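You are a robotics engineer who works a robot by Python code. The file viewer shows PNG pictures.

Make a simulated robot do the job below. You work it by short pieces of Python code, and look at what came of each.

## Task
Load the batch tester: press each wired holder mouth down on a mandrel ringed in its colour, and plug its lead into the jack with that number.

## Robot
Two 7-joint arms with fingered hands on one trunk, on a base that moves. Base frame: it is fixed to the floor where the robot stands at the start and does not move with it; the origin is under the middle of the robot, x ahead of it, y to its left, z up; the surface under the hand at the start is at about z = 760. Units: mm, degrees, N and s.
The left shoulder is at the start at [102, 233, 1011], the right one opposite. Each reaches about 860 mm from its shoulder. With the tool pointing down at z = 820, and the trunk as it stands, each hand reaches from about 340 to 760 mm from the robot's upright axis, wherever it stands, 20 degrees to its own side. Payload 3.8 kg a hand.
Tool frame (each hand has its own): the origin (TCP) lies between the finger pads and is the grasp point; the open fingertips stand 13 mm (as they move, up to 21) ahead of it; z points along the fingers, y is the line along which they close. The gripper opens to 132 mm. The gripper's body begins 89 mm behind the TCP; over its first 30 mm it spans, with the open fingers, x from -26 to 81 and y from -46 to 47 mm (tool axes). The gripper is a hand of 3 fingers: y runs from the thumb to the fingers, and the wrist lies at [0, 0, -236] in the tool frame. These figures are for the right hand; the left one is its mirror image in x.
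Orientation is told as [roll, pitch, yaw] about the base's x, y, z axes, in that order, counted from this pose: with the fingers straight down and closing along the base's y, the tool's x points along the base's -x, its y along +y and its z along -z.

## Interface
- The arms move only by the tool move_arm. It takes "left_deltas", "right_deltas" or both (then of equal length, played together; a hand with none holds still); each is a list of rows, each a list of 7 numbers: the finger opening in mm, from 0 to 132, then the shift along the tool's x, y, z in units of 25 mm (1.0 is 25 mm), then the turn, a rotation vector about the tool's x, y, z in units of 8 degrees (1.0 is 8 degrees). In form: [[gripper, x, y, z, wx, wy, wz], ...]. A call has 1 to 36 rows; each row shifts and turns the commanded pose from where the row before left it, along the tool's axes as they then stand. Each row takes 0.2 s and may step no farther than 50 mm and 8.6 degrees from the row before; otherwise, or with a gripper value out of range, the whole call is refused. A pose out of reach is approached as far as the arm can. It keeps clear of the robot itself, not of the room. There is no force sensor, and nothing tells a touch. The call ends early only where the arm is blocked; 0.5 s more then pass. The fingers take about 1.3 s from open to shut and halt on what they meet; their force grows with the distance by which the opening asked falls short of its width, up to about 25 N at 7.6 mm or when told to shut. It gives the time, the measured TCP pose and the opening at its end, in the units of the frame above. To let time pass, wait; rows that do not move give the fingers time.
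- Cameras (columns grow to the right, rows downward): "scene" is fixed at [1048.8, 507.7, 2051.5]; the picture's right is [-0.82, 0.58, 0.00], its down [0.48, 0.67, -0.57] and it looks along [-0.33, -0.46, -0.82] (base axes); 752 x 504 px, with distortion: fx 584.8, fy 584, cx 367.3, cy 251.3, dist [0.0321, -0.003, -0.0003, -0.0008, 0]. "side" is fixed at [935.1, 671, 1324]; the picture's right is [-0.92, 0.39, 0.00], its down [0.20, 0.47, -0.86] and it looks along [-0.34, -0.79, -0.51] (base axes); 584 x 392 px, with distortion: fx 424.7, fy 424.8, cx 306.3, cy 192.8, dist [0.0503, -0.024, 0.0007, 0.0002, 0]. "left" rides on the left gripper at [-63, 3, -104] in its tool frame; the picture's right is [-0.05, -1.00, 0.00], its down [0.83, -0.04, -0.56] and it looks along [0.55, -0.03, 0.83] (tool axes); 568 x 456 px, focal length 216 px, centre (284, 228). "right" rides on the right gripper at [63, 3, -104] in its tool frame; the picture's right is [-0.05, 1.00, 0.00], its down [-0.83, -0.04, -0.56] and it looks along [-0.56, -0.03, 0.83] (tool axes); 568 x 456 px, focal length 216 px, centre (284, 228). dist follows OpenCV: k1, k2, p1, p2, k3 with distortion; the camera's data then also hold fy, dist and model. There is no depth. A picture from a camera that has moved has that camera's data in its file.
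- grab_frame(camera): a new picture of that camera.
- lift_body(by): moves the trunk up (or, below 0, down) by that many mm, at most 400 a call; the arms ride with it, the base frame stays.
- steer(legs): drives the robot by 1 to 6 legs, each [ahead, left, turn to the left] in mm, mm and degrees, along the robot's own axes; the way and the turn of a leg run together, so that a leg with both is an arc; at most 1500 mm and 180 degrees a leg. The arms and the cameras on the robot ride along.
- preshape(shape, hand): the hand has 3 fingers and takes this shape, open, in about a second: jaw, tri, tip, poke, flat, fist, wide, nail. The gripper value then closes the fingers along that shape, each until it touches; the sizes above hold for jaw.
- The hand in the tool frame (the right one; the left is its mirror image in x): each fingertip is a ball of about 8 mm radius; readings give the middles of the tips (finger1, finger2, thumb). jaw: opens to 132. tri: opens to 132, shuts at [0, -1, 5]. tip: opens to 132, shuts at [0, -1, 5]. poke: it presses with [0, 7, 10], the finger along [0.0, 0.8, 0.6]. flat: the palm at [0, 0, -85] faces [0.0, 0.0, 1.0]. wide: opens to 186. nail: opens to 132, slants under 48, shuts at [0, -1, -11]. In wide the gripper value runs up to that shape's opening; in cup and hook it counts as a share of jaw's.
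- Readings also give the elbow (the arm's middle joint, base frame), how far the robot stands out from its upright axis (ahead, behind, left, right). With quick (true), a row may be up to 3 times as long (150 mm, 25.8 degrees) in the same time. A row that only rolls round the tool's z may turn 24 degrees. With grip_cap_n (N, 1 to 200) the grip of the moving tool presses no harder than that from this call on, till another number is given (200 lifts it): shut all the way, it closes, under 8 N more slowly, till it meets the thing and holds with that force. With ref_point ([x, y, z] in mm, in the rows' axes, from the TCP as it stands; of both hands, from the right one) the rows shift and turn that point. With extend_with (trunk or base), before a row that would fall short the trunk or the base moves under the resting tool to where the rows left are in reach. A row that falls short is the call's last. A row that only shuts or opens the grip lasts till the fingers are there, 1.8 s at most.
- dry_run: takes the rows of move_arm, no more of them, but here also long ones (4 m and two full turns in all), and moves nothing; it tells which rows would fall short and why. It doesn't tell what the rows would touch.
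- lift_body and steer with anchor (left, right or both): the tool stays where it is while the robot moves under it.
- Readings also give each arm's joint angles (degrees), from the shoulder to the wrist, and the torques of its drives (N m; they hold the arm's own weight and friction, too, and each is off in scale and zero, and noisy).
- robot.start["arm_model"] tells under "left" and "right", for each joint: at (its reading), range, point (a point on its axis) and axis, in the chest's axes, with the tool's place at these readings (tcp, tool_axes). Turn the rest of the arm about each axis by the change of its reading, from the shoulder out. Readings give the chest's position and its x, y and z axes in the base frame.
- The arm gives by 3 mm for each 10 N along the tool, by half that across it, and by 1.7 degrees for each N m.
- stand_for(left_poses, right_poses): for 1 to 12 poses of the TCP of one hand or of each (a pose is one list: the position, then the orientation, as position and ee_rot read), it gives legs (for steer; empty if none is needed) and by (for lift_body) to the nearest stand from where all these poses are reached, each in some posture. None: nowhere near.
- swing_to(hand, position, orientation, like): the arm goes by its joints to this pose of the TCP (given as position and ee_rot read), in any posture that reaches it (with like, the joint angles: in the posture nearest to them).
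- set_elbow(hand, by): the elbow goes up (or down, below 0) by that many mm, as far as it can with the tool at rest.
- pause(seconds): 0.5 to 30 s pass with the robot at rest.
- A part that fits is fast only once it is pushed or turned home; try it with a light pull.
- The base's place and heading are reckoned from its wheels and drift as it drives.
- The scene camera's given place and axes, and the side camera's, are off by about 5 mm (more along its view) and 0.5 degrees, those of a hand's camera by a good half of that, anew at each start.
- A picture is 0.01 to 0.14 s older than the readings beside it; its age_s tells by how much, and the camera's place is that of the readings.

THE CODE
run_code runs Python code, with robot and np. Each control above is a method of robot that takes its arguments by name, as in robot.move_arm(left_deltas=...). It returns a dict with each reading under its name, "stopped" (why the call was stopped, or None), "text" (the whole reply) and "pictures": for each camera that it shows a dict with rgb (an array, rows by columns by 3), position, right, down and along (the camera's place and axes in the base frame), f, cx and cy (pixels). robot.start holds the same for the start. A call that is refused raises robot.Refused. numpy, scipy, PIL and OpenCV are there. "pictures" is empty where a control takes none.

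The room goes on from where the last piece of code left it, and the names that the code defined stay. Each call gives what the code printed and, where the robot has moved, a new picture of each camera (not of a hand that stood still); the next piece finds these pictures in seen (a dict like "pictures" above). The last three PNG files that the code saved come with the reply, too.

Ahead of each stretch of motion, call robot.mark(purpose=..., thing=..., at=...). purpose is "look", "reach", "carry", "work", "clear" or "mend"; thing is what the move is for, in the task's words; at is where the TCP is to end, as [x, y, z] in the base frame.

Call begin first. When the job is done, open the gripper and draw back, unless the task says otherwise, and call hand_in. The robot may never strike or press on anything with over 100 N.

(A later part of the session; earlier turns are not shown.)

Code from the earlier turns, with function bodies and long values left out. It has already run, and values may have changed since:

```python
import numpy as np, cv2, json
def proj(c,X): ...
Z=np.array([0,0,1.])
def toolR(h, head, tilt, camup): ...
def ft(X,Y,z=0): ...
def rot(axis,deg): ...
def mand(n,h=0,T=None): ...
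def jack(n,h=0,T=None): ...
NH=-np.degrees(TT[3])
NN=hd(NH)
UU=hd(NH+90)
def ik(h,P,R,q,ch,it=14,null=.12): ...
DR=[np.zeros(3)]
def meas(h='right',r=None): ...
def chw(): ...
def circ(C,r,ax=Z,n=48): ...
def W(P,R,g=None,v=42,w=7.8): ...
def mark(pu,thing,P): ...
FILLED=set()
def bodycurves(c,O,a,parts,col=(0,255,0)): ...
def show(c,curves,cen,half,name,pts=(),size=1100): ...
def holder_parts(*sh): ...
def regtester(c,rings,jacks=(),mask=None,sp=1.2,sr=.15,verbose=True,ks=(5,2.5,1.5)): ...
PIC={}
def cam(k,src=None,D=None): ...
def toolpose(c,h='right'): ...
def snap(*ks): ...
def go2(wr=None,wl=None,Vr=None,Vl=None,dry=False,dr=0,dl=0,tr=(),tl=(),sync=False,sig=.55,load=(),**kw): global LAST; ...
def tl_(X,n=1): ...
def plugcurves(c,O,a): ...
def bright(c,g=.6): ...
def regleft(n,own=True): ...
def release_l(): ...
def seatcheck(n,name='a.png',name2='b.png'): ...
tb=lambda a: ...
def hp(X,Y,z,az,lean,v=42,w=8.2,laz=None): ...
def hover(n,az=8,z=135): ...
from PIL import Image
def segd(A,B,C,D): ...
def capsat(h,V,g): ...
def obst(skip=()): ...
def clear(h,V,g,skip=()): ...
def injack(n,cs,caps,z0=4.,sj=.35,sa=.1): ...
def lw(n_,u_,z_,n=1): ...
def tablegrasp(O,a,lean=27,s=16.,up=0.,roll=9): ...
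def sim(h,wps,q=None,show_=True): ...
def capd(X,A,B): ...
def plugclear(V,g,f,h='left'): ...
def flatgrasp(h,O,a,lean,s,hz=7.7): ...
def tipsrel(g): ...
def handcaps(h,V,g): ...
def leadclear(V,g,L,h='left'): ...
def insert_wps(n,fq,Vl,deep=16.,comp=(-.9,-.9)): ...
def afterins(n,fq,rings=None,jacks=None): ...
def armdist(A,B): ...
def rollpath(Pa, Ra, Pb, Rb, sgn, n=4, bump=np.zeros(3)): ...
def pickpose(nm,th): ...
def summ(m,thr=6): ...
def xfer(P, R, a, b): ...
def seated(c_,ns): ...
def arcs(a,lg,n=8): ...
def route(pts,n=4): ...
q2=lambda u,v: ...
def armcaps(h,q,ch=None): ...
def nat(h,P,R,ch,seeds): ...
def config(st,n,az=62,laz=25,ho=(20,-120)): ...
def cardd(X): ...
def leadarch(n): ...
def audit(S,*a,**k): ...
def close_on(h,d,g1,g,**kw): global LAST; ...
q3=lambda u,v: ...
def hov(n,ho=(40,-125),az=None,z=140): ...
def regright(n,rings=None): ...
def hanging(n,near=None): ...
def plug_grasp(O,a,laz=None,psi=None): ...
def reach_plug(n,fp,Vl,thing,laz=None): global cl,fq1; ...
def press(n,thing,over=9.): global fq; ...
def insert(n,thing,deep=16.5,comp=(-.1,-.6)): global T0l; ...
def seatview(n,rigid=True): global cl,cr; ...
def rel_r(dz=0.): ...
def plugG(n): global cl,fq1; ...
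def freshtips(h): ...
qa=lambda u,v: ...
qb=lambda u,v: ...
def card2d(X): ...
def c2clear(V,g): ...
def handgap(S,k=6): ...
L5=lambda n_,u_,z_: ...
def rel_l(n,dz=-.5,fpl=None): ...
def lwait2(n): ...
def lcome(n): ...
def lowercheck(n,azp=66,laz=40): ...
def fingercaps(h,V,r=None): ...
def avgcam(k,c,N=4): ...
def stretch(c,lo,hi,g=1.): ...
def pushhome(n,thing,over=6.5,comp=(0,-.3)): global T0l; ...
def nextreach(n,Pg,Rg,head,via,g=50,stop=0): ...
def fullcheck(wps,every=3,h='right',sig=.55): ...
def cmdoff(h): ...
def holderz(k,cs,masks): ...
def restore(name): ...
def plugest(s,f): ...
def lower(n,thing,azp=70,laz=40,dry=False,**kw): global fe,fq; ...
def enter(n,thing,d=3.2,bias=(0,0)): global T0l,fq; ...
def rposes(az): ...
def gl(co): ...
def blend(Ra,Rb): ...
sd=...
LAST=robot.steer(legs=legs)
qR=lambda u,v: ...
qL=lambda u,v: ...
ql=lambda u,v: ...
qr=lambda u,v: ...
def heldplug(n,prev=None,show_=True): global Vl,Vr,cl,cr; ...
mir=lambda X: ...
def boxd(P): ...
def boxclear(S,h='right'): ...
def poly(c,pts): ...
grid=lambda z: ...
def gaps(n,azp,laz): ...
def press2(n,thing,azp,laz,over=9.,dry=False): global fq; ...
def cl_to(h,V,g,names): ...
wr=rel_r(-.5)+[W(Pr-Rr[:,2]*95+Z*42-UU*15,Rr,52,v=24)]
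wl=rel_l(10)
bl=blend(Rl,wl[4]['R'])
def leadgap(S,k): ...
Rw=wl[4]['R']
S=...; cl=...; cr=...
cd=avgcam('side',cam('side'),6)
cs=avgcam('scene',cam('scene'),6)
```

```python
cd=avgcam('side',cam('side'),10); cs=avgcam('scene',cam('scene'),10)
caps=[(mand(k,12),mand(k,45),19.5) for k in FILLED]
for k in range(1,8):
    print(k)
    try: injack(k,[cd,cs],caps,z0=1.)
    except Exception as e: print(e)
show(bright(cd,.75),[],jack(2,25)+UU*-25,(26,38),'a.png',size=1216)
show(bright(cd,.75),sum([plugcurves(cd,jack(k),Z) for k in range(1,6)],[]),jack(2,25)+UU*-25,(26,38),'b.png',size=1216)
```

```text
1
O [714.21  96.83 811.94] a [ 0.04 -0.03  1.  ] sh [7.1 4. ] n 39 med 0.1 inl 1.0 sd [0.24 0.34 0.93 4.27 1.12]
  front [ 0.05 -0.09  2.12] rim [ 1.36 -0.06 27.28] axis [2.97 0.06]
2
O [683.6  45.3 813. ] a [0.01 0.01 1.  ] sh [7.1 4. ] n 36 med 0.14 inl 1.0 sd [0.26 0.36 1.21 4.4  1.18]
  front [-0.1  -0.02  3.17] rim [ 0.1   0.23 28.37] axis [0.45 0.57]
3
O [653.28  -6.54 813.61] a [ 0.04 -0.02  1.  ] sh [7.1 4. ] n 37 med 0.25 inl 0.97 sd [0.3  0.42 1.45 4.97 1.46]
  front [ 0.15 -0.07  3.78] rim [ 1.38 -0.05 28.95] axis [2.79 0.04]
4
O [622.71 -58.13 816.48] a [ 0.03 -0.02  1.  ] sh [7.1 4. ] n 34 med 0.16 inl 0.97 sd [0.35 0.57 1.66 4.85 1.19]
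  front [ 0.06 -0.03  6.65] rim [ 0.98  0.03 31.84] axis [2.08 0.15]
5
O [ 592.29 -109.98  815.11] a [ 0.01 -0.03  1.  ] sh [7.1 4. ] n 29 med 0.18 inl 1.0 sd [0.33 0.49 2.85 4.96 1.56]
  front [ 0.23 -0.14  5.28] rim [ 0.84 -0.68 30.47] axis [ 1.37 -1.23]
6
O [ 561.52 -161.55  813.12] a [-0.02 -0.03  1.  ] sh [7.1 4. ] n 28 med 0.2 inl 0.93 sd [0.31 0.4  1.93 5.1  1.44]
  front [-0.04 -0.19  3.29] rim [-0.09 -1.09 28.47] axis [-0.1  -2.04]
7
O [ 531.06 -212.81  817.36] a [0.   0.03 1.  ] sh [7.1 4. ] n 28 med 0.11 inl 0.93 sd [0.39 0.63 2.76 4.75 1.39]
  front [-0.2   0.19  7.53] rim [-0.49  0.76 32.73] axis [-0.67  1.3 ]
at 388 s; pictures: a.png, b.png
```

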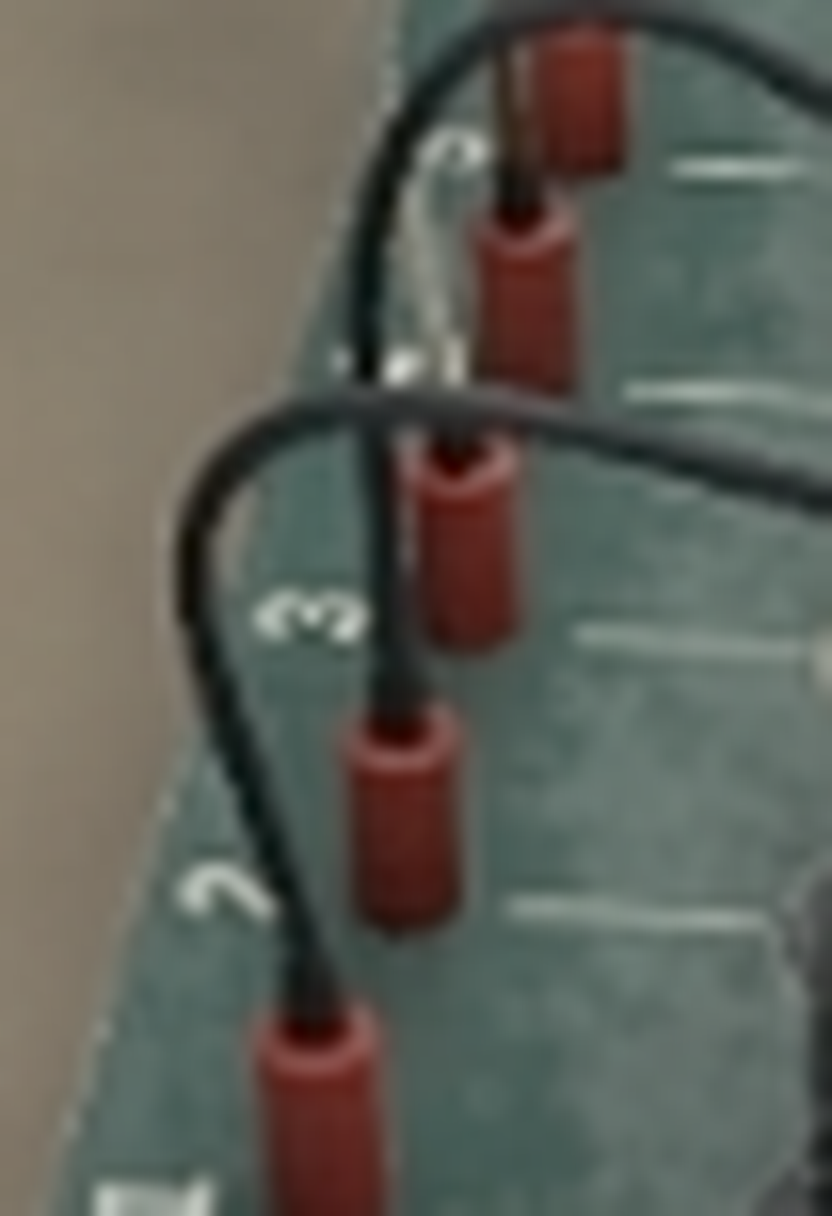

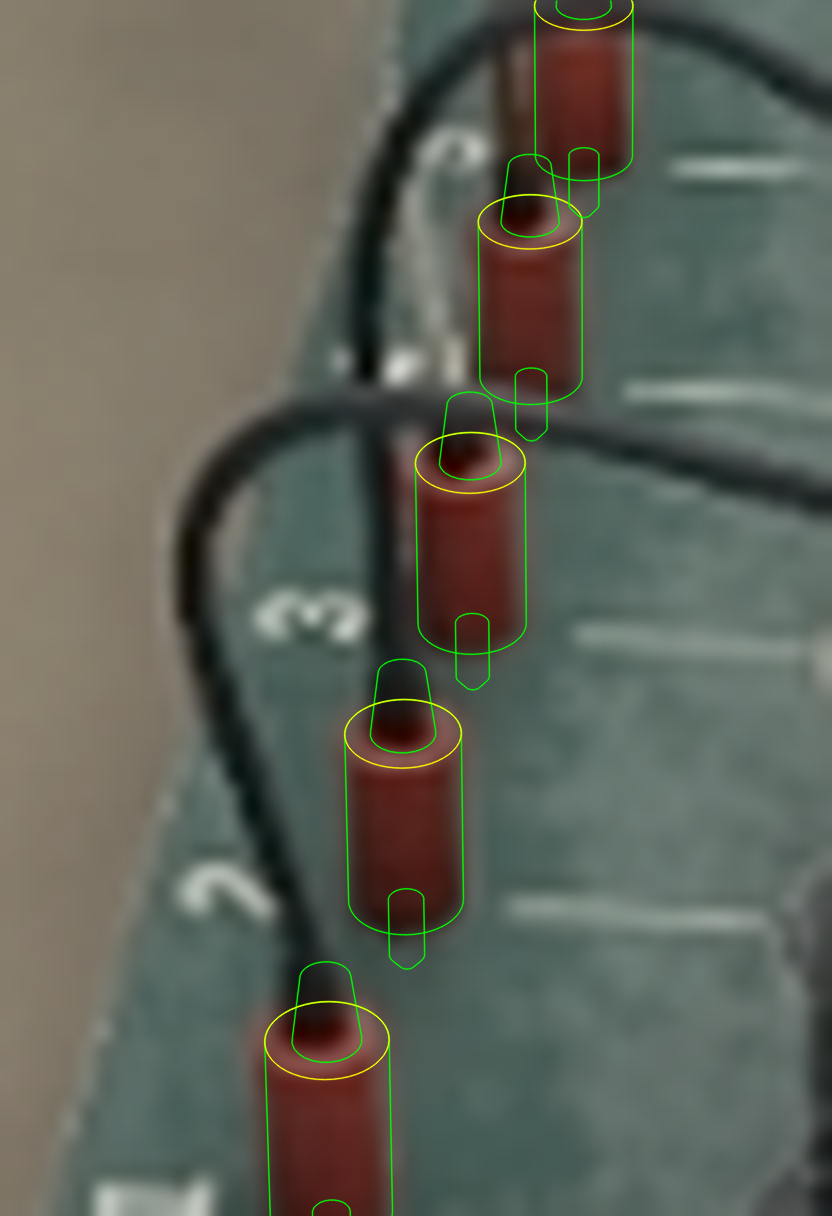

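```python
from scipy.ndimage import map_coordinates
import PIL.ImageDraw as ID
rgb=cd['rgb'].astype(float); Y=rgb@np.array([.299,.587,.114]); RG=rgb[...,0]-rgb[...,1]
zs=np.arange(-10,36,.25); img=Image.new('RGB',(1100,1000),'white'); dr=ID.Draw(img)
for k in range(1,11):
    d=cd['position']-jack(k); d[2]=0; d/=np.linalg.norm(d); s=np.cross(Z,d)
    prof=lambda A:np.mean([map_coordinates(A,proj(cd,np.array([jack(k,z)+d*np.sqrt(7.1**2-t*t)+s*t+NN*z*.02 for z in zs]))[:,::-1].T,order=3) for t in (-2,0,2)],0)
    y,r=prof(Y),prof(RG); m=(zs>-5)&(zs<8); gy=np.gradient(y,zs); gr=np.gradient(r,zs); m2=(zs>20)&(zs<33)
    print(k,'lower edge: lum %.2f  red %.2f | top rim peak %.2f'%(zs[m][np.argmin(gy[m])],zs[m][np.argmax(gr[m])],zs[m2][np.argmax(y[m2])]))
    y0=100*k-10; dr.line([(20+(z+10)*23,y0-v*.5) for z,v in zip(zs,y)],fill='black'); dr.line([(20+(z+10)*23,y0-20-v*.7) for z,v in zip(zs,r)],fill='red'); dr.text((2,y0-40),str(k),fill='blue')
for z in (0,25.2): dr.line([(20+(z+10)*23,0),(20+(z+10)*23,1000)],fill='green')
img.save('a.png')
```

```text
1 lower edge: lum 0.50  red 1.00 | top rim peak 27.25
2 lower edge: lum -0.50  red 0.75 | top rim peak 26.25
3 lower edge: lum -0.50  red 0.50 | top rim peak 26.25
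4 lower edge: lum 1.25  red 2.25 | top rim peak 25.50
5 lower edge: lum -0.25  red 1.25 | top rim peak 31.25
6 lower edge: lum -0.75  red 1.25 | top rim peak 22.25
7 lower edge: lum -1.75  red 4.75 | top rim peak 24.75
8 lower edge: lum 0.25  red 7.75 | top rim peak 24.50
9 lower edge: lum 2.00  red -4.75 | top rim peak 24.75
10 lower edge: lum 4.25  red -2.25 | top rim peak 28.50
at 388 s; pictures: a.png
```

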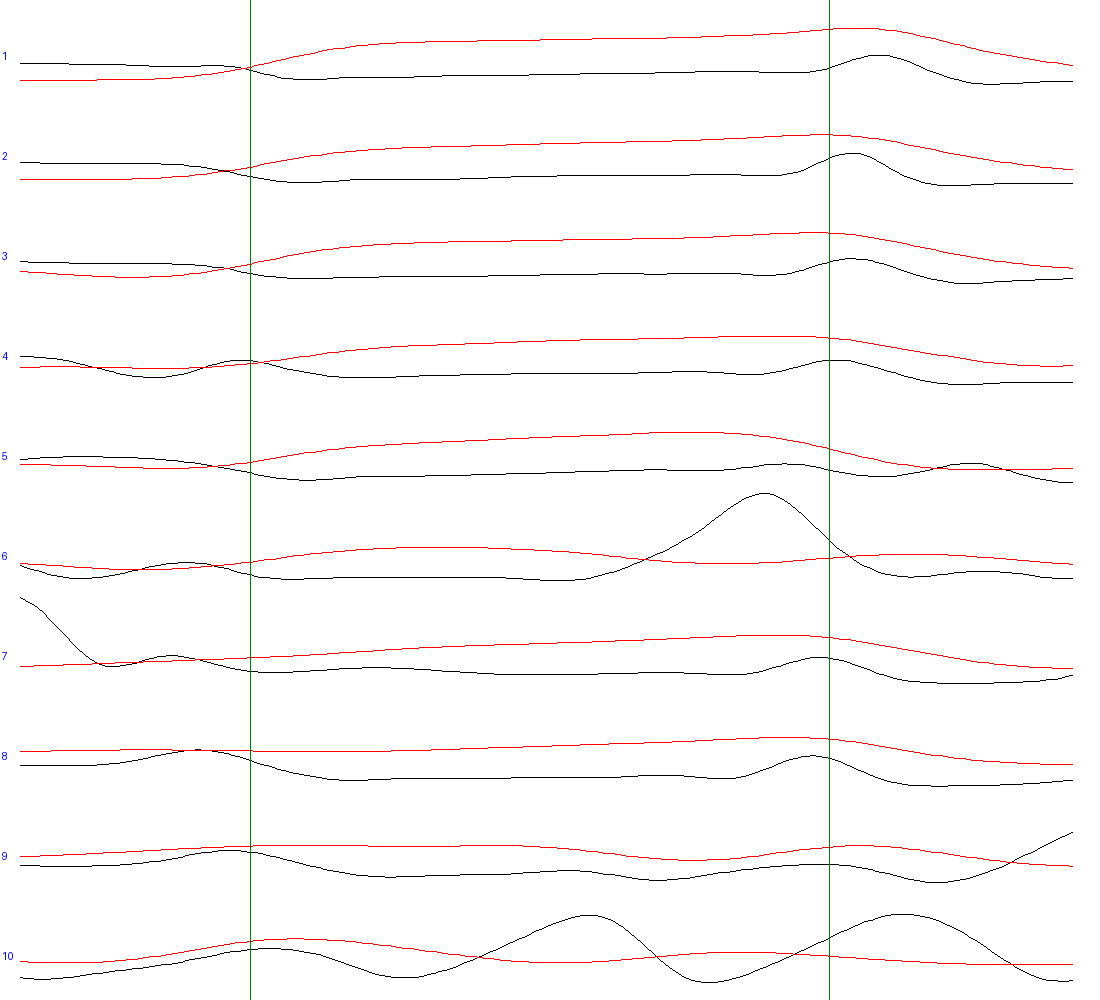

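```python
import os
def walk(o,p,d=0):
    if isinstance(o,dict):
        if 'rgb' in o and hasattr(o['rgb'],'shape'):
            if o['rgb'].shape[:2]==(392,584): yield p,o
        elif d<3:
            for k,v in list(o.items()): yield from walk(v,p+'/'+str(k),d+1)
    elif isinstance(o,(list,tuple)) and d<3 and len(o)<50:
        for i,v in enumerate(o): yield from walk(v,p+'/%d'%i,d+1)
seenid=set(); OLD=[]
for k_,v_ in list(globals().items()):
    if k_.startswith('__') or k_ in ('OLD',): continue
    for p,o in walk(v_,k_):
        if id(o['rgb']) in seenid: continue
        seenid.add(id(o['rgb'])); A=o['rgb'].astype(float); pres=[int(np.diff(A[tuple(np.round(proj(cd,jack(k,14))[0][::-1]).astype(int))][[1,0]])[0]>25) for k in range(1,11)]; print(p,pres); OLD.append((p,o,pres))
print(sorted(os.listdir('.'))[:60])
```

```text
seen/side [1, 1, 1, 1, 1, 0, 1, 1, 0, 0]
v [0, 0, 0, 0, 0, 0, 0, 0, 0, 0]
S4/side [0, 0, 0, 0, 0, 0, 0, 0, 0, 0]
PIC/side [1, 1, 1, 1, 1, 0, 1, 1, 0, 0]
sd_ [0, 0, 1, 0, 0, 0, 0, 0, 0, 0]
S6/side [0, 0, 0, 0, 0, 0, 0, 0, 0, 0]
cs_/1 [0, 1, 0, 0, 0, 0, 0, 0, 0, 0]
sd [1, 1, 1, 1, 1, 0, 1, 0, 0, 0]
cd [1, 1, 1, 1, 1, 0, 1, 1, 0, 0]
['.link', '.mark', '.new', '.shown', 'a.png', 'b.png', 'c.png', 'd.png', 'now.json', 'pics', 'printed.txt']
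at 388 s; pictures: none, as the robot has not moved
```

```python
fs=sorted(os.listdir('pics')); print(len(fs),fs[:8],fs[-8:])
def rimpeak(A,k):
    A=A.astype(float); Y=A@np.array([.299,.587,.114]); d=cd['position']-jack(k); d[2]=0; d/=np.linalg.norm(d); s=np.cross(Z,d); zs=np.arange(-6,34,.1)
    y=np.mean([map_coordinates(Y,proj(cd,np.array([jack(k,z)+d*np.sqrt(7.1**2-t*t)+s*t+NN*z*.02 for z in zs]))[:,::-1].T,order=3) for t in (-2,0,2)],0)
    m=(zs>-5)&(zs<8); m2=(zs>20)&(zs<33); return round(zs[m][np.argmin(np.gradient(y,zs)[m])],1),round(zs[m2][np.argmax(y[m2])],1)
for nm,o in (('earlier',sd),('now',cd)): print(nm,[rimpeak(o['rgb'],k) for k in (1,2,3,4,7)])
```

```text
2864 ['000_left.json', '000_left.png', '000_right.json', '000_right.png', '000_scene.json', '000_scene.png', '000_side.json', '000_side.png'] ['996_side.json', '996_side.png', '997_right.json', '997_right.png', '998_left.json', '998_left.png', '999_scene.json', '999_scene.png']
earlier [(np.float64(0.5), np.float64(27.4)), (np.float64(0.2), np.float64(26.1)), (np.float64(-0.5), np.float64(26.3)), (np.float64(1.2), np.float64(25.4)), (np.float64(-0.5), np.float64(24.8))]
now [(np.float64(0.5), np.float64(27.3)), (np.float64(-0.5), np.float64(26.1)), (np.float64(-0.4), np.float64(26.1)), (np.float64(1.4), np.float64(25.5)), (np.float64(-1.7), np.float64(24.8))]
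at 388 s; pictures: none, as the robot has not moved
```

```python
fs=sorted([f for f in os.listdir('pics') if f.endswith('_side.png')],key=lambda f:int(f.split('_')[0])); print(len(fs))
u,v=np.round(proj(cd,jack(1,14))[0]).astype(int); rows=[]
for f in fs:
    A=np.array(Image.open('pics/'+f).convert('RGB'))
    if A.shape[:2]!=(392,584): continue
    if int(A[v,u,0])-int(A[v,u,1])>25: rows.append((int(f.split('_')[0]),)+rimpeak(A,1)+rimpeak(A,2)[1:])
rows=np.array(rows); print(len(rows)); print(rows[:24].round(1).tolist()); print([np.median(c,0).round(1).tolist() for c in np.array_split(rows,12)])
```

```text
362
268
[[306.0, 0.4, 28.4, 26.3], [307.0, 0.5, 28.5, 26.3], [312.0, 0.6, 28.6, 26.3], [313.0, 0.6, 28.5, 26.2], [315.0, 0.6, 28.5, 26.3], [320.0, 0.5, 28.5, 26.3], [321.0, 0.5, 28.5, 26.3], [323.0, 0.5, 28.5, 26.3], [325.0, 0.5, 28.5, 26.3], [332.0, 0.5, 28.5, 26.3], [333.0, 0.5, 28.5, 26.3], [338.0, 0.5, 28.3, 26.3], [339.0, 0.6, 28.2, 26.3], [341.0, 0.5, 28.2, 26.3], [347.0, 0.5, 28.3, 26.3], [348.0, 0.6, 28.3, 26.3], [352.0, 0.6, 27.9, 26.2], [356.0, 0.5, 28.0, 26.2], [360.0, 0.5, 28.0, 26.2], [366.0, 0.5, 28.0, 26.2], [367.0, 0.5, 28.0, 26.3], [372.0, 0.5, 28.0, 26.2], [373.0, 0.5, 28.0, 26.2], [379.0, 0.5, 27.8, 26.2]]
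[[338.0, 0.5, 28.3, 26.3], [410.0, 0.5, 27.6, 26.2], [486.0, 0.5, 27.5, 26.2], [561.0, 0.5, 27.5, 26.1], [639.0, 0.4, 27.4, 26.1], [717.5, 0.5, 27.4, 26.1], [797.0, 0.5, 27.4, 26.1], [870.0, 0.5, 27.4, 26.1], [941.0, 0.5, 27.4, 26.1], [1024.5, 0.5, 27.3, 26.1], [1100.0, 0.4, 27.3, 26.1], [1167.5, 0.5, 27.3, 26.2]]
at 388 s; pictures: none, as the robot has not moved
```

```python
import json
out=[]
for f in sorted([f for f in os.listdir('pics') if f.endswith(('_right.json','_left.json'))],key=lambda f:int(f.split('_')[0])):
    i=int(f.split('_')[0])
    if 296<=i<=420:
        j=json.load(open('pics/'+f)); p=np.array(j['position']); out.append((f[:-5],np.round(tl_(p,1)).astype(int).tolist()))
print(out); print(j.keys()); print(DR)
```

```text
[('296_left', [149, -8, 96]), ('299_right', [-160, -74, 206]), ('299_left', [149, -8, 96]), ('301_left', [149, -8, 96]), ('301_right', [-160, -74, 206]), ('303_right', [-170, -161, 325]), ('304_left', [171, -5, 302]), ('307_right', [-170, -161, 325]), ('307_left', [171, -5, 302]), ('309_right', [134, -135, 326]), ('310_left', [-117, 146, 302]), ('313_left', [-117, 146, 302]), ('313_right', [134, -135, 326]), ('315_right', [134, -135, 326]), ('315_left', [-117, 146, 302]), ('317_right', [400, 26, 93]), ('318_left', [-217, 339, 301]), ('321_left', [-217, 339, 301]), ('321_right', [400, 26, 93]), ('323_left', [-217, 339, 301]), ('323_right', [400, 26, 93]), ('325_left', [-217, 339, 301]), ('325_right', [400, 26, 93]), ('329_right', [245, -204, 315]), ('330_left', [-217, 338, 301]), ('333_right', [245, -203, 315]), ('333_left', [-217, 338, 301]), ('335_right', [281, -889, 314]), ('336_left', [74, -207, 303]), ('339_right', [281, -889, 314]), ('339_left', [74, -207, 303]), ('341_right', [281, -889, 314]), ('341_left', [74, -207, 303]),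 ('344_right', [-25, -419, 194]), ('345_left', [167, -116, 171]), ('348_left', [167, -116, 171]), ('348_right', [-25, -419, 194]), ('349_right', [-25, -419, 194]), ('350_left', [167, -116, 171]), ('353_right', [-25, -419, 194]), ('354_left', [167, -116, 171]), ('357_right', [-25, -419, 194]), ('358_left', [167, -116, 171]), ('363_right', [-25, -419, 194]), ('364_left', [121, -154, 121]), ('367_right', [-25, -419, 194]), ('367_left', [121, -154, 121]), ('369_right', [-25, -419, 194]), ('370_left', [121, -154, 121]), ('373_right', [-25, -419, 194]), ('373_left', [121, -154, 121]), ('376_right', [-68, -286, 86]), ('377_left', [139, -133, 119]), ('380_right', [-68, -286, 86]), ('381_left', [139, -133, 119]), ('384_left', [139, -133, 119]), ('384_right', [-68, -286, 86]), ('386_right', [-66, -287, 59]), ('387_left', [137, -137, 122]), ('390_left', [137, -137, 122]), ('390_right', [-66, -287, 59]), ('392_right', [-66, -287, 59]), ('393_left', [138, -137, 107]), ('396_right', [-66, -287, 59]), ('396_left', [138, -137, 107]), ('398_right', [-67, -287, 56]), ('399_left', [138, -138, 107]), ('402_left', [138, -138, 107]), ('402_right', [-67, -287, 56]), ('404_right', [-66, -287, 60]), ('405_left', [139, -136, 108]), ('408_right', [-66, -287, 60]), ('408_left', [139, -136, 108]), ('410_left', [139, -136, 108]), ('410_right', [-66, -287, 60]), ('414_left', [139, -136, 108]), ('414_right', [-66, -287, 60]), ('416_left', [139, -136, 108]), ('416_right', [-66, -287, 60]), ('418_right', [365, -718, 93]), ('419_left', [164, -175, 169])]
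dict_keys(['position', 'right', 'down', 'along', 'f', 'cx', 'cy', 'age_s'])
[array([0., 0., 0.]), array([ 19.46, -21.48,   2.04]), array([ 31.02, -38.2 ,   3.38]), array([ 13.89, -20.31,  -0.39]), array([ 10.46, -19.11,   0.82]), array([  8.98, -17.9 ,   0.92]), array([  9.69, -18.03,   2.06])]
at 388 s; pictures: none, as the robot has not moved
```

```python
ims=[]
for nm in ('380_right','398_right'):
    j=json.load(open('pics/'+nm+'.json')); p={k:(np.array(v) if isinstance(v,list) else v) for k,v in j.items()}; p['rgb']=np.array(Image.open('pics/'+nm+'.png').convert('RGB'))
    c=cam('right',{'right':p},DR[2])
    for D in DR[1:5]: print(np.round(tl_(cam('right',{'right':p},D)['position'],2)))
    try:
        c=regtester(c,[1,2,3,4],[3,4]); show(bright(c,.7),plugcurves(c,jack(1),Z)+[(circ(jack(3),3),(0,255,255))],jack(1,5),50,'a.png' if nm[1]=='8' else 'b.png',size=900)
    except Exception as e: print(e)
```

```text
[ -48. -223.   88.]
[ -34. -222.   88.]
[ -46. -242.   88.]
[ -53. -234.   88.]
reg: shift [ 0.09 -1.94 -4.93] rot [-0.36  0.1   0.16] n 10 [] med 1.085 jack res []
[ -48. -224.   57.]
[ -33. -223.   57.]
[ -46. -243.   57.]
[ -53. -235.   57.]
reg: shift [ 0.42 -0.05  0.33] rot [ 0.02  0.01 -0.  ] n 3 [] med 0.185 jack res []
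at 388 s; pictures: a.png, b.png
```

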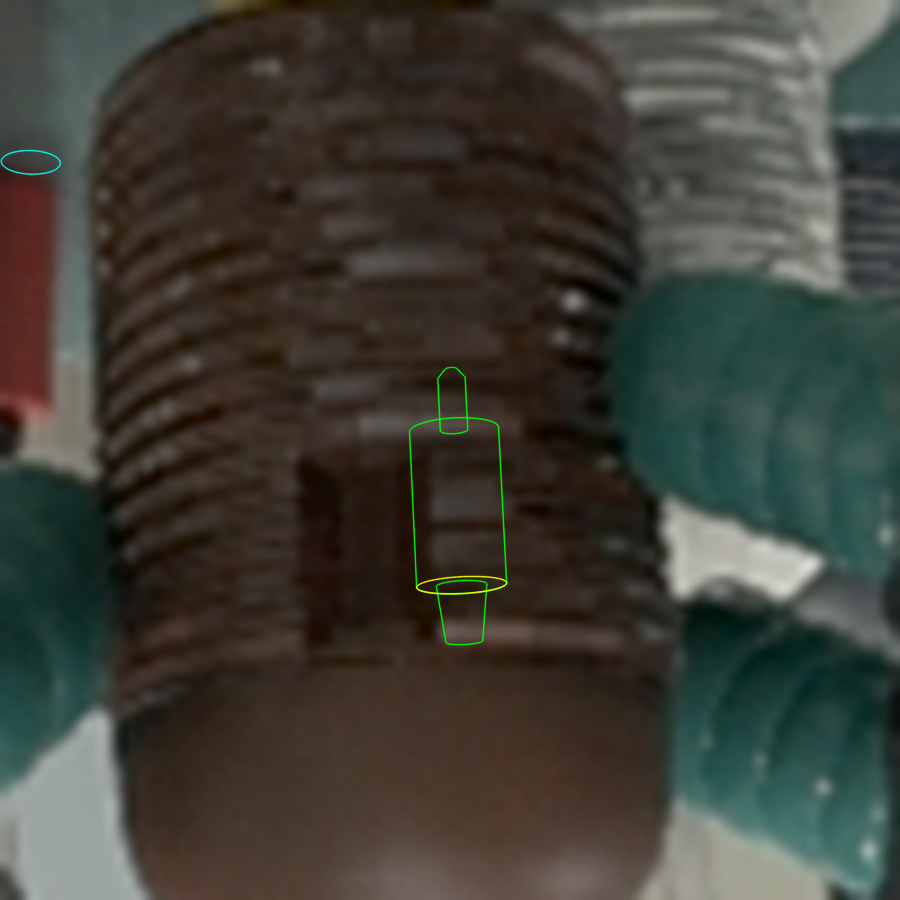

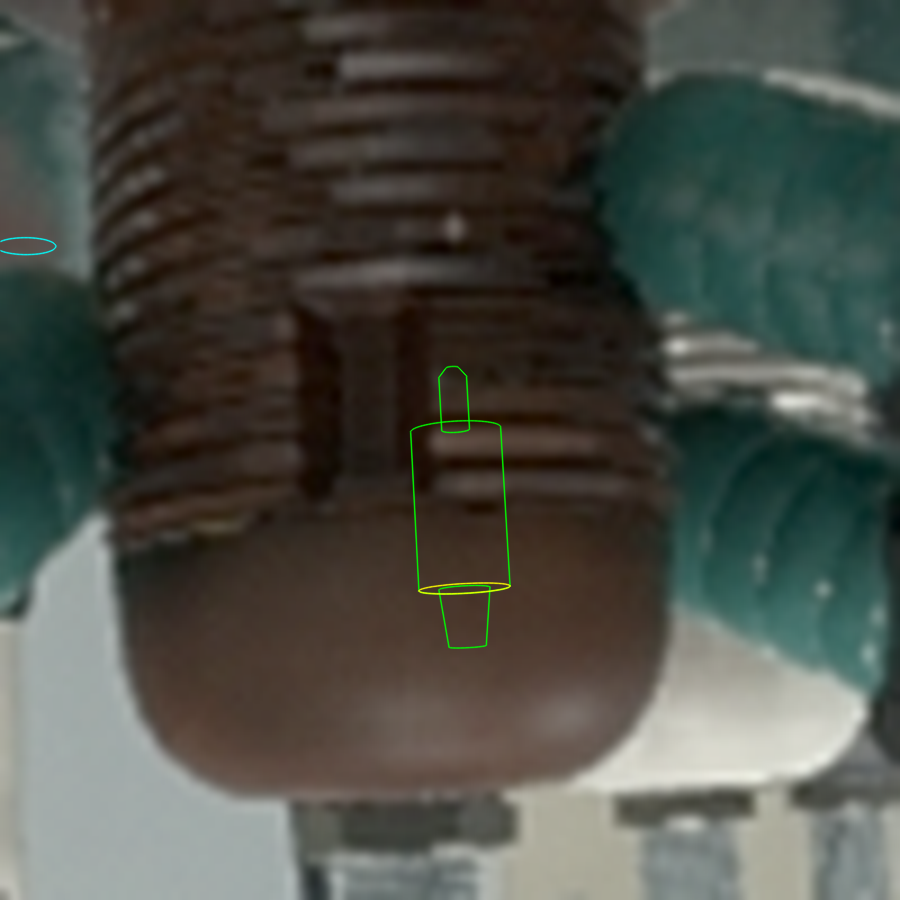

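```python
def oldpic(nm,D):
    j=json.load(open('pics/'+nm+'.json')); p={k:(np.array(v) if isinstance(v,list) else v) for k,v in j.items()}; p['rgb']=np.array(Image.open('pics/'+nm+'.png').convert('RGB')); h=nm.split('_')[1]
    return cam(h,{h:p},D)
c=oldpic('301_left',DR[0]); Image.fromarray(bright(c,.7)['rgb']).resize((1136,912),Image.LANCZOS).save('a.png')
c2=oldpic('303_right',DR[0]); Image.fromarray(bright(c2,.7)['rgb']).resize((1136,912),Image.LANCZOS).save('b.png')
for D in DR: print(D,proj(oldpic('301_left',D),jack(1,25)).round(),proj(oldpic('303_right',D),jack(1,12)).round())
```

```text
[0. 0. 0.] [[251. 193.]] [[109. 386.]]
[ 19.46 -21.48   2.04] [[267. 216.]] [[119. 378.]]
[ 31.02 -38.2    3.38] [[270. 226.]] [[125. 375.]]
[ 13.89 -20.31  -0.39] [[219. 215.]] [[126. 399.]]
[ 10.46 -19.11   0.82] [[241. 207.]] [[118. 389.]]
[  8.98 -17.9    0.92] [[244. 205.]] [[116. 388.]]
[  9.69 -18.03   2.06] [[270. 202.]] [[111. 379.]]
at 388 s; pictures: a.png, b.png
```

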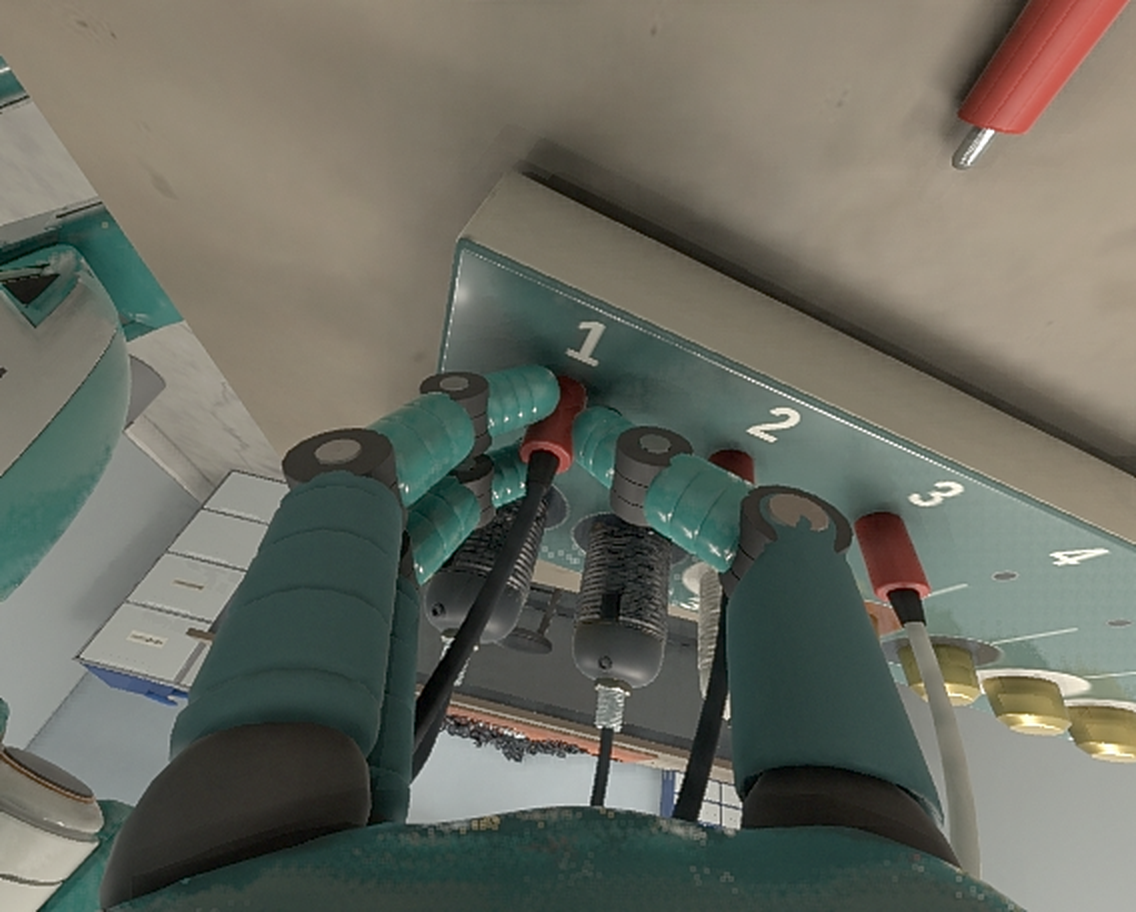

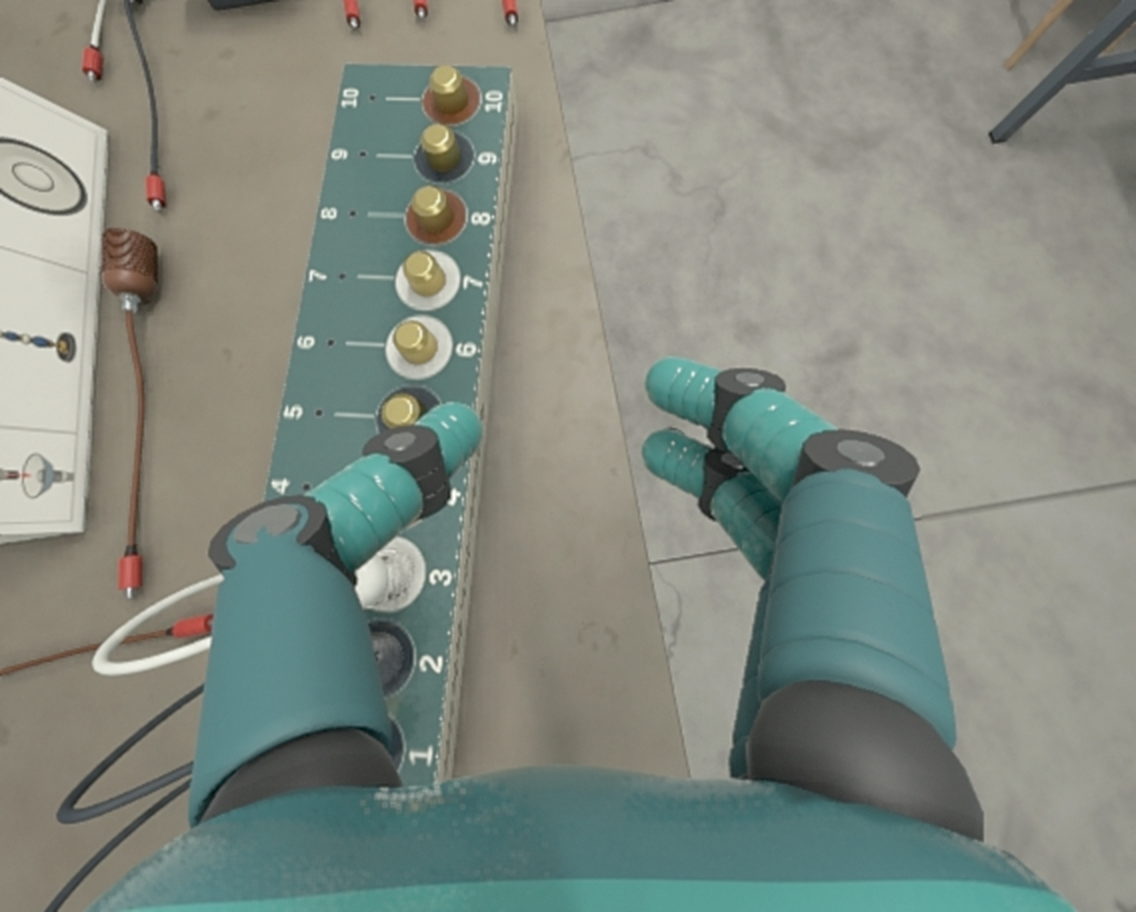

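```python
Yl=cd['rgb'].astype(float)@np.array([.299,.587,.114]); zs=np.arange(-6,6,.05); off={}
for k in range(1,6):
    y=np.mean([map_coordinates(Yl,proj(cd,np.array([jack(k,z)-NN*t for z in zs]))[:,::-1].T,order=3) for t in np.arange(17,40,1.5)],0); off[k]=zs[np.argmax(y)]
    print(k,'line offset %.2f'%off[k],'plug edge, rim corrected',(np.array(rimpeak(cd['rgb'],k))-off[k]).round(1))
def edge_w(k):
    d=cd['position']-jack(k); d[2]=0; d/=np.linalg.norm(d); s=np.cross(Z,d); zz=np.arange(-5,6,.05); A=cd['rgb'][...,1].astype(float)
    y=np.mean([map_coordinates(A,proj(cd,np.array([jack(k,z)+d*np.sqrt(7.1**2-t*t)+s*t for z in zz]))[:,::-1].T,order=1) for t in np.arange(-4,4.1,1)],0)
    hi,lo=y[:30].mean(),y[-30:].mean(); return zz[np.argmin(abs(y-(hi+lo)/2))]
print([(k,round(edge_w(k)-off[k],2)) for k in (1,2,3,5)])
```

```text
1 line offset -0.10 plug edge, rim corrected [ 0.6 27.4]
2 line offset 0.30 plug edge, rim corrected [-0.8 25.8]
3 line offset -0.70 plug edge, rim corrected [ 0.3 26.8]
4 line offset -0.65 plug edge, rim corrected [ 2.1 26.2]
5 line offset -0.50 plug edge, rim corrected [ 0.3 31.8]
[(1, np.float64(0.5)), (2, np.float64(-0.75)), (3, np.float64(0.4)), (5, np.float64(-0.1))]
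at 388 s; pictures: none, as the robot has not moved
```

```python
Pr,Rr=meas(); Pl,Rl=meas('left')
wr=[W(ft(385,-345,1025),rot(Z,12)@Rr,70,v=22,w=3)]
wl=[W(ft(592,-200,1015),Rl,45,v=22),W(ft(575,-70,1075),Rl,70,v=26)]
S=go2(wr,wl,dry=True,sig=1.2,sync=True); audit(S,every=2)
```

```text
13 rows ['every row is in reach']
0 arms 120  | r [ 407 -264  953] q[ 150   90 -100  131  -57   39   79] card 440 lead 78 e 0 | l [ 578 -217  957] q[141  55 -85  78 -58  92  29] card 289 lead 21 e 0
2 arms 133  | r [ 404 -274  962] q[147  92 -96 129 -54  42  74] card 444 lead 89 e 0 | l [ 583 -211  976] q[143  56 -85  76 -57  94  28] card 295 lead 38 e 0
4 arms 159  | r [ 400 -291  977] q[145  93 -92 126 -48  48  67] card 453 lead 109 e 0 | l [ 588 -194 1008] q[145  57 -84  74 -56  99  26] card 307 lead 57 e 0
6 arms 193  | r [ 395 -308  992] q[143  95 -89 121 -43  54  60] card 464 lead 131 e 0 | l [ 586 -158 1034] q[148  63 -83  78 -54 102  27] card 321 lead 78 e 0
8 arms 235  | r [ 390 -326 1008] q[142  95 -86 117 -39  60  54] card 475 lead 153 e 0 | l [ 581 -115 1054] q[150  69 -83  83 -52 105  27] card 335 lead 94 e 0
10 arms 271  | r [ 386 -340 1021] q[141  95 -84 113 -36  65  50] card 485 lead 172 e 0 | l [ 576  -81 1070] q[151  74 -82  86 -51 108  28] card 347 lead 104 e 0
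12 arms 284  | r [ 385 -345 1025] q[140  95 -83 111 -36  66  49] card 488 lead 178 e 0 | l [ 575  -70 1075] q[152  75 -81  87 -50 109  28] card 351 lead 109 e 0
{'right card': 440, 'right leads': 79, 'right -err': 0, 'left card': 290, 'left leads': 21, 'left -err': 0, 'arms': 120}
at 388 s; pictures: scene, side
```

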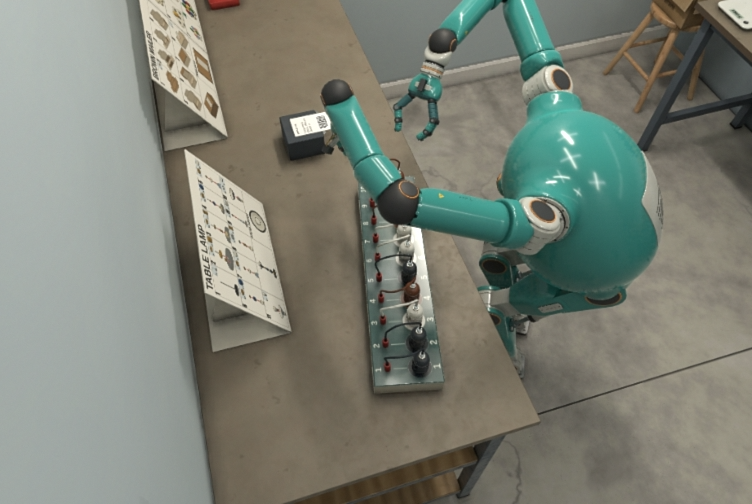

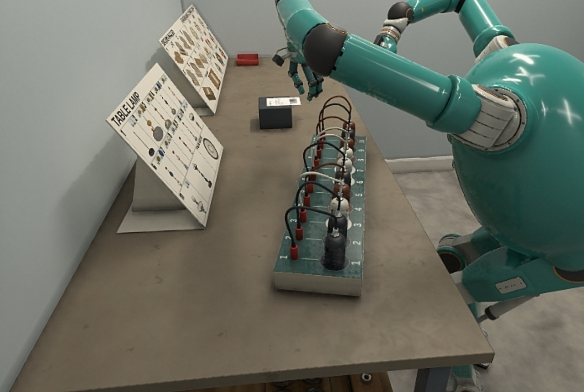

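```python
Re=toolR('left',NH+180+52,27,False); bl=blend(Rl,Re)
wl=[W(ft(592,-200,1015),bl(.3),45,v=22,w=3),W(ft(578,-80,1075),Re,70,v=26,w=3)]
S=go2(wr,wl,dry=True,sig=1.2,sync=True); audit(S,every=4)
if S['ok']:
    mark('clear','batch tester',wl[-1]['P']); S=go2(wr,wl,sig=1.2,sync=True)
```

```text
12 rows ['every row is in reach']
0 arms 120  | r [ 407 -264  953] q[ 150   90 -100  131  -57   39   79] card 440 lead 78 e 0 | l [ 578 -217  957] q[141  56 -85  78 -58  92  29] card 289 lead 21 e 0
4 arms 167  | r [ 399 -294  980] q[145  94 -92 125 -47  49  65] card 455 lead 113 e 0 | l [ 589 -190 1012] q[144  60 -83  74 -53  97  27] card 301 lead 61 e 0
8 arms 255  | r [ 388 -333 1014] q[142  95 -86 115 -38  62  52] card 480 lead 162 e 0 | l [ 581 -108 1061] q[145  74 -79  82 -45 101  30] card 320 lead 98 e 0
11 arms 288  | r [ 385 -345 1025] q[141  95 -83 111 -36  66  49] card 488 lead 178 e 0 | l [ 578  -80 1075] q[146  79 -78  84 -42 103  31] card 327 lead 106 e 0
{'right card': 440, 'right leads': 79, 'right -err': 0, 'left card': 290, 'left leads': 22, 'left -err': 0, 'arms': 121}
t 391.2 P [ 259.6 -446.8 1025.3] grip 69.6 q [148  96 -92 112 -34  65  47] stopped None
   elbow(tf) [   4. -544. 1129.]
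   right rows 12 off [-3.1 -1.5  0.3] [-0.23 -0.16 -0.29]
t 391.2 P [ 526.3 -250.6 1077.3] grip 69.2 q [145  79 -78  84 -42 103  30] stopped None
   elbow(tf) [ 560.  233. 1152.]
   left rows 12 off [-0.5  0.4  2.3] [-0.18 -0.28 -0.54]
at 391 s; pictures: scene, right, left, side
```

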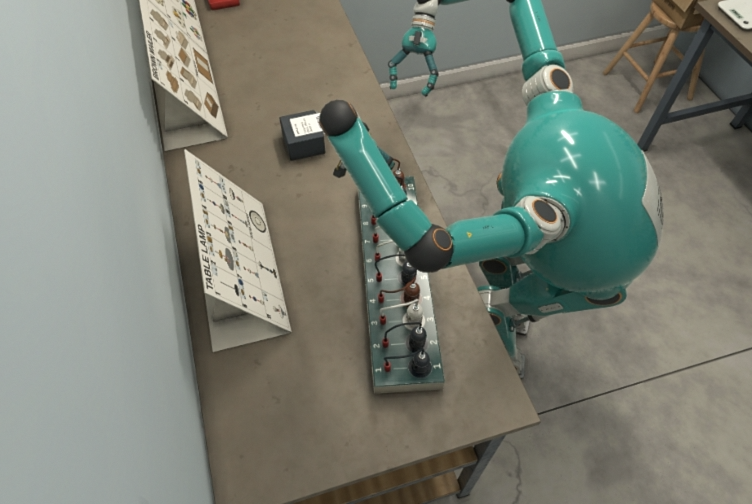

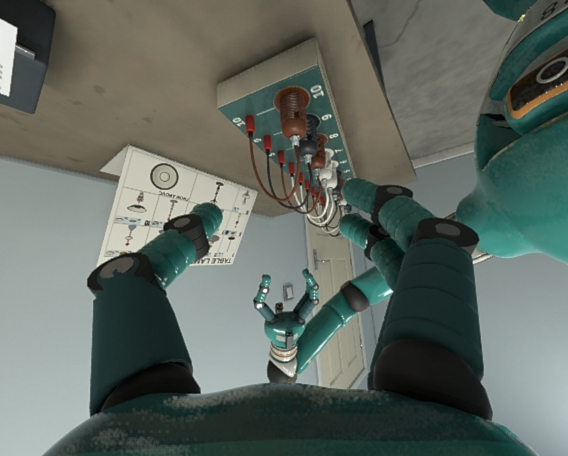

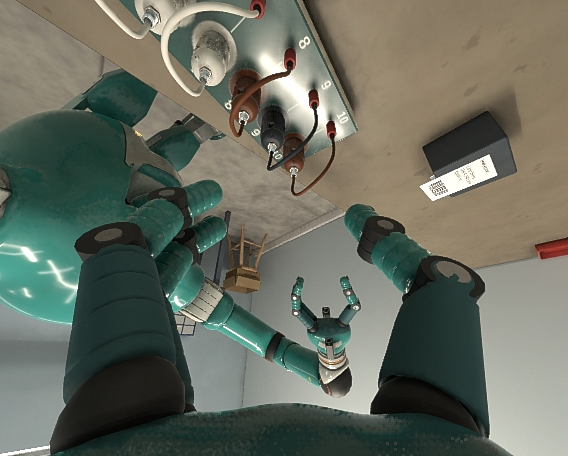

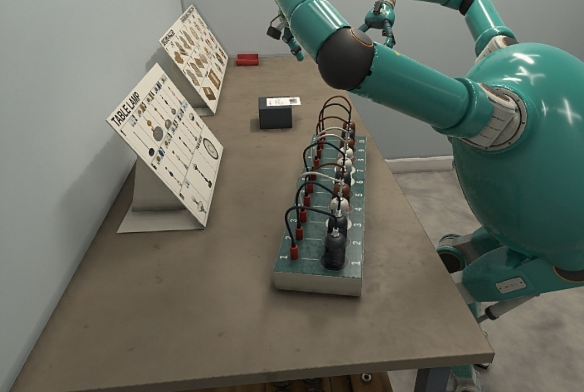

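```python
snap()
A=np.hstack([robot.start['pictures']['scene']['rgb'],PIC['scene']['rgb']]); B=np.hstack([robot.start['pictures']['side']['rgb'],PIC['side']['rgb']])
Image.fromarray(np.vstack([A,np.pad(B,((0,0),(0,A.shape[1]-B.shape[1]),(0,0)))])).save('a.png')
cl=regtester(cam('left'),[7,8,9,10],[]); cr=regtester(cam('right'),[9,10],[])
show(bright(cl,.75),seated(cl,range(7,11)),mand(8,20)+NN*35,(110,100),'b.png',size=1100)
cd=avgcam('side',cam('side'),6); print([rimpeak(cd['rgb'],k) for k in (1,2,3,4,7,8)])
show(bright(cd,.75),seated(cd,range(1,11)),mand(4,45)+NN*35,(55,105),'c.png',size=1260)
```

```text
reg: shift [ 0.85 -0.03 -0.33] rot [-0.11 -0.12  0.08] n 68 [] med 0.14 jack res []
reg: shift [-0.53 -0.26  0.27] rot [ 0.   -0.06  0.04] n 46 [] med 0.075 jack res []
[(np.float64(0.5), np.float64(27.4)), (np.float64(-0.4), np.float64(26.1)), (np.float64(-0.5), np.float64(26.2)), (np.float64(1.2), np.float64(25.5)), (np.float64(-1.7), np.float64(24.8)), (np.float64(0.4), np.float64(24.4))]
at 391 s; pictures: a.png, b.png, c.png
```

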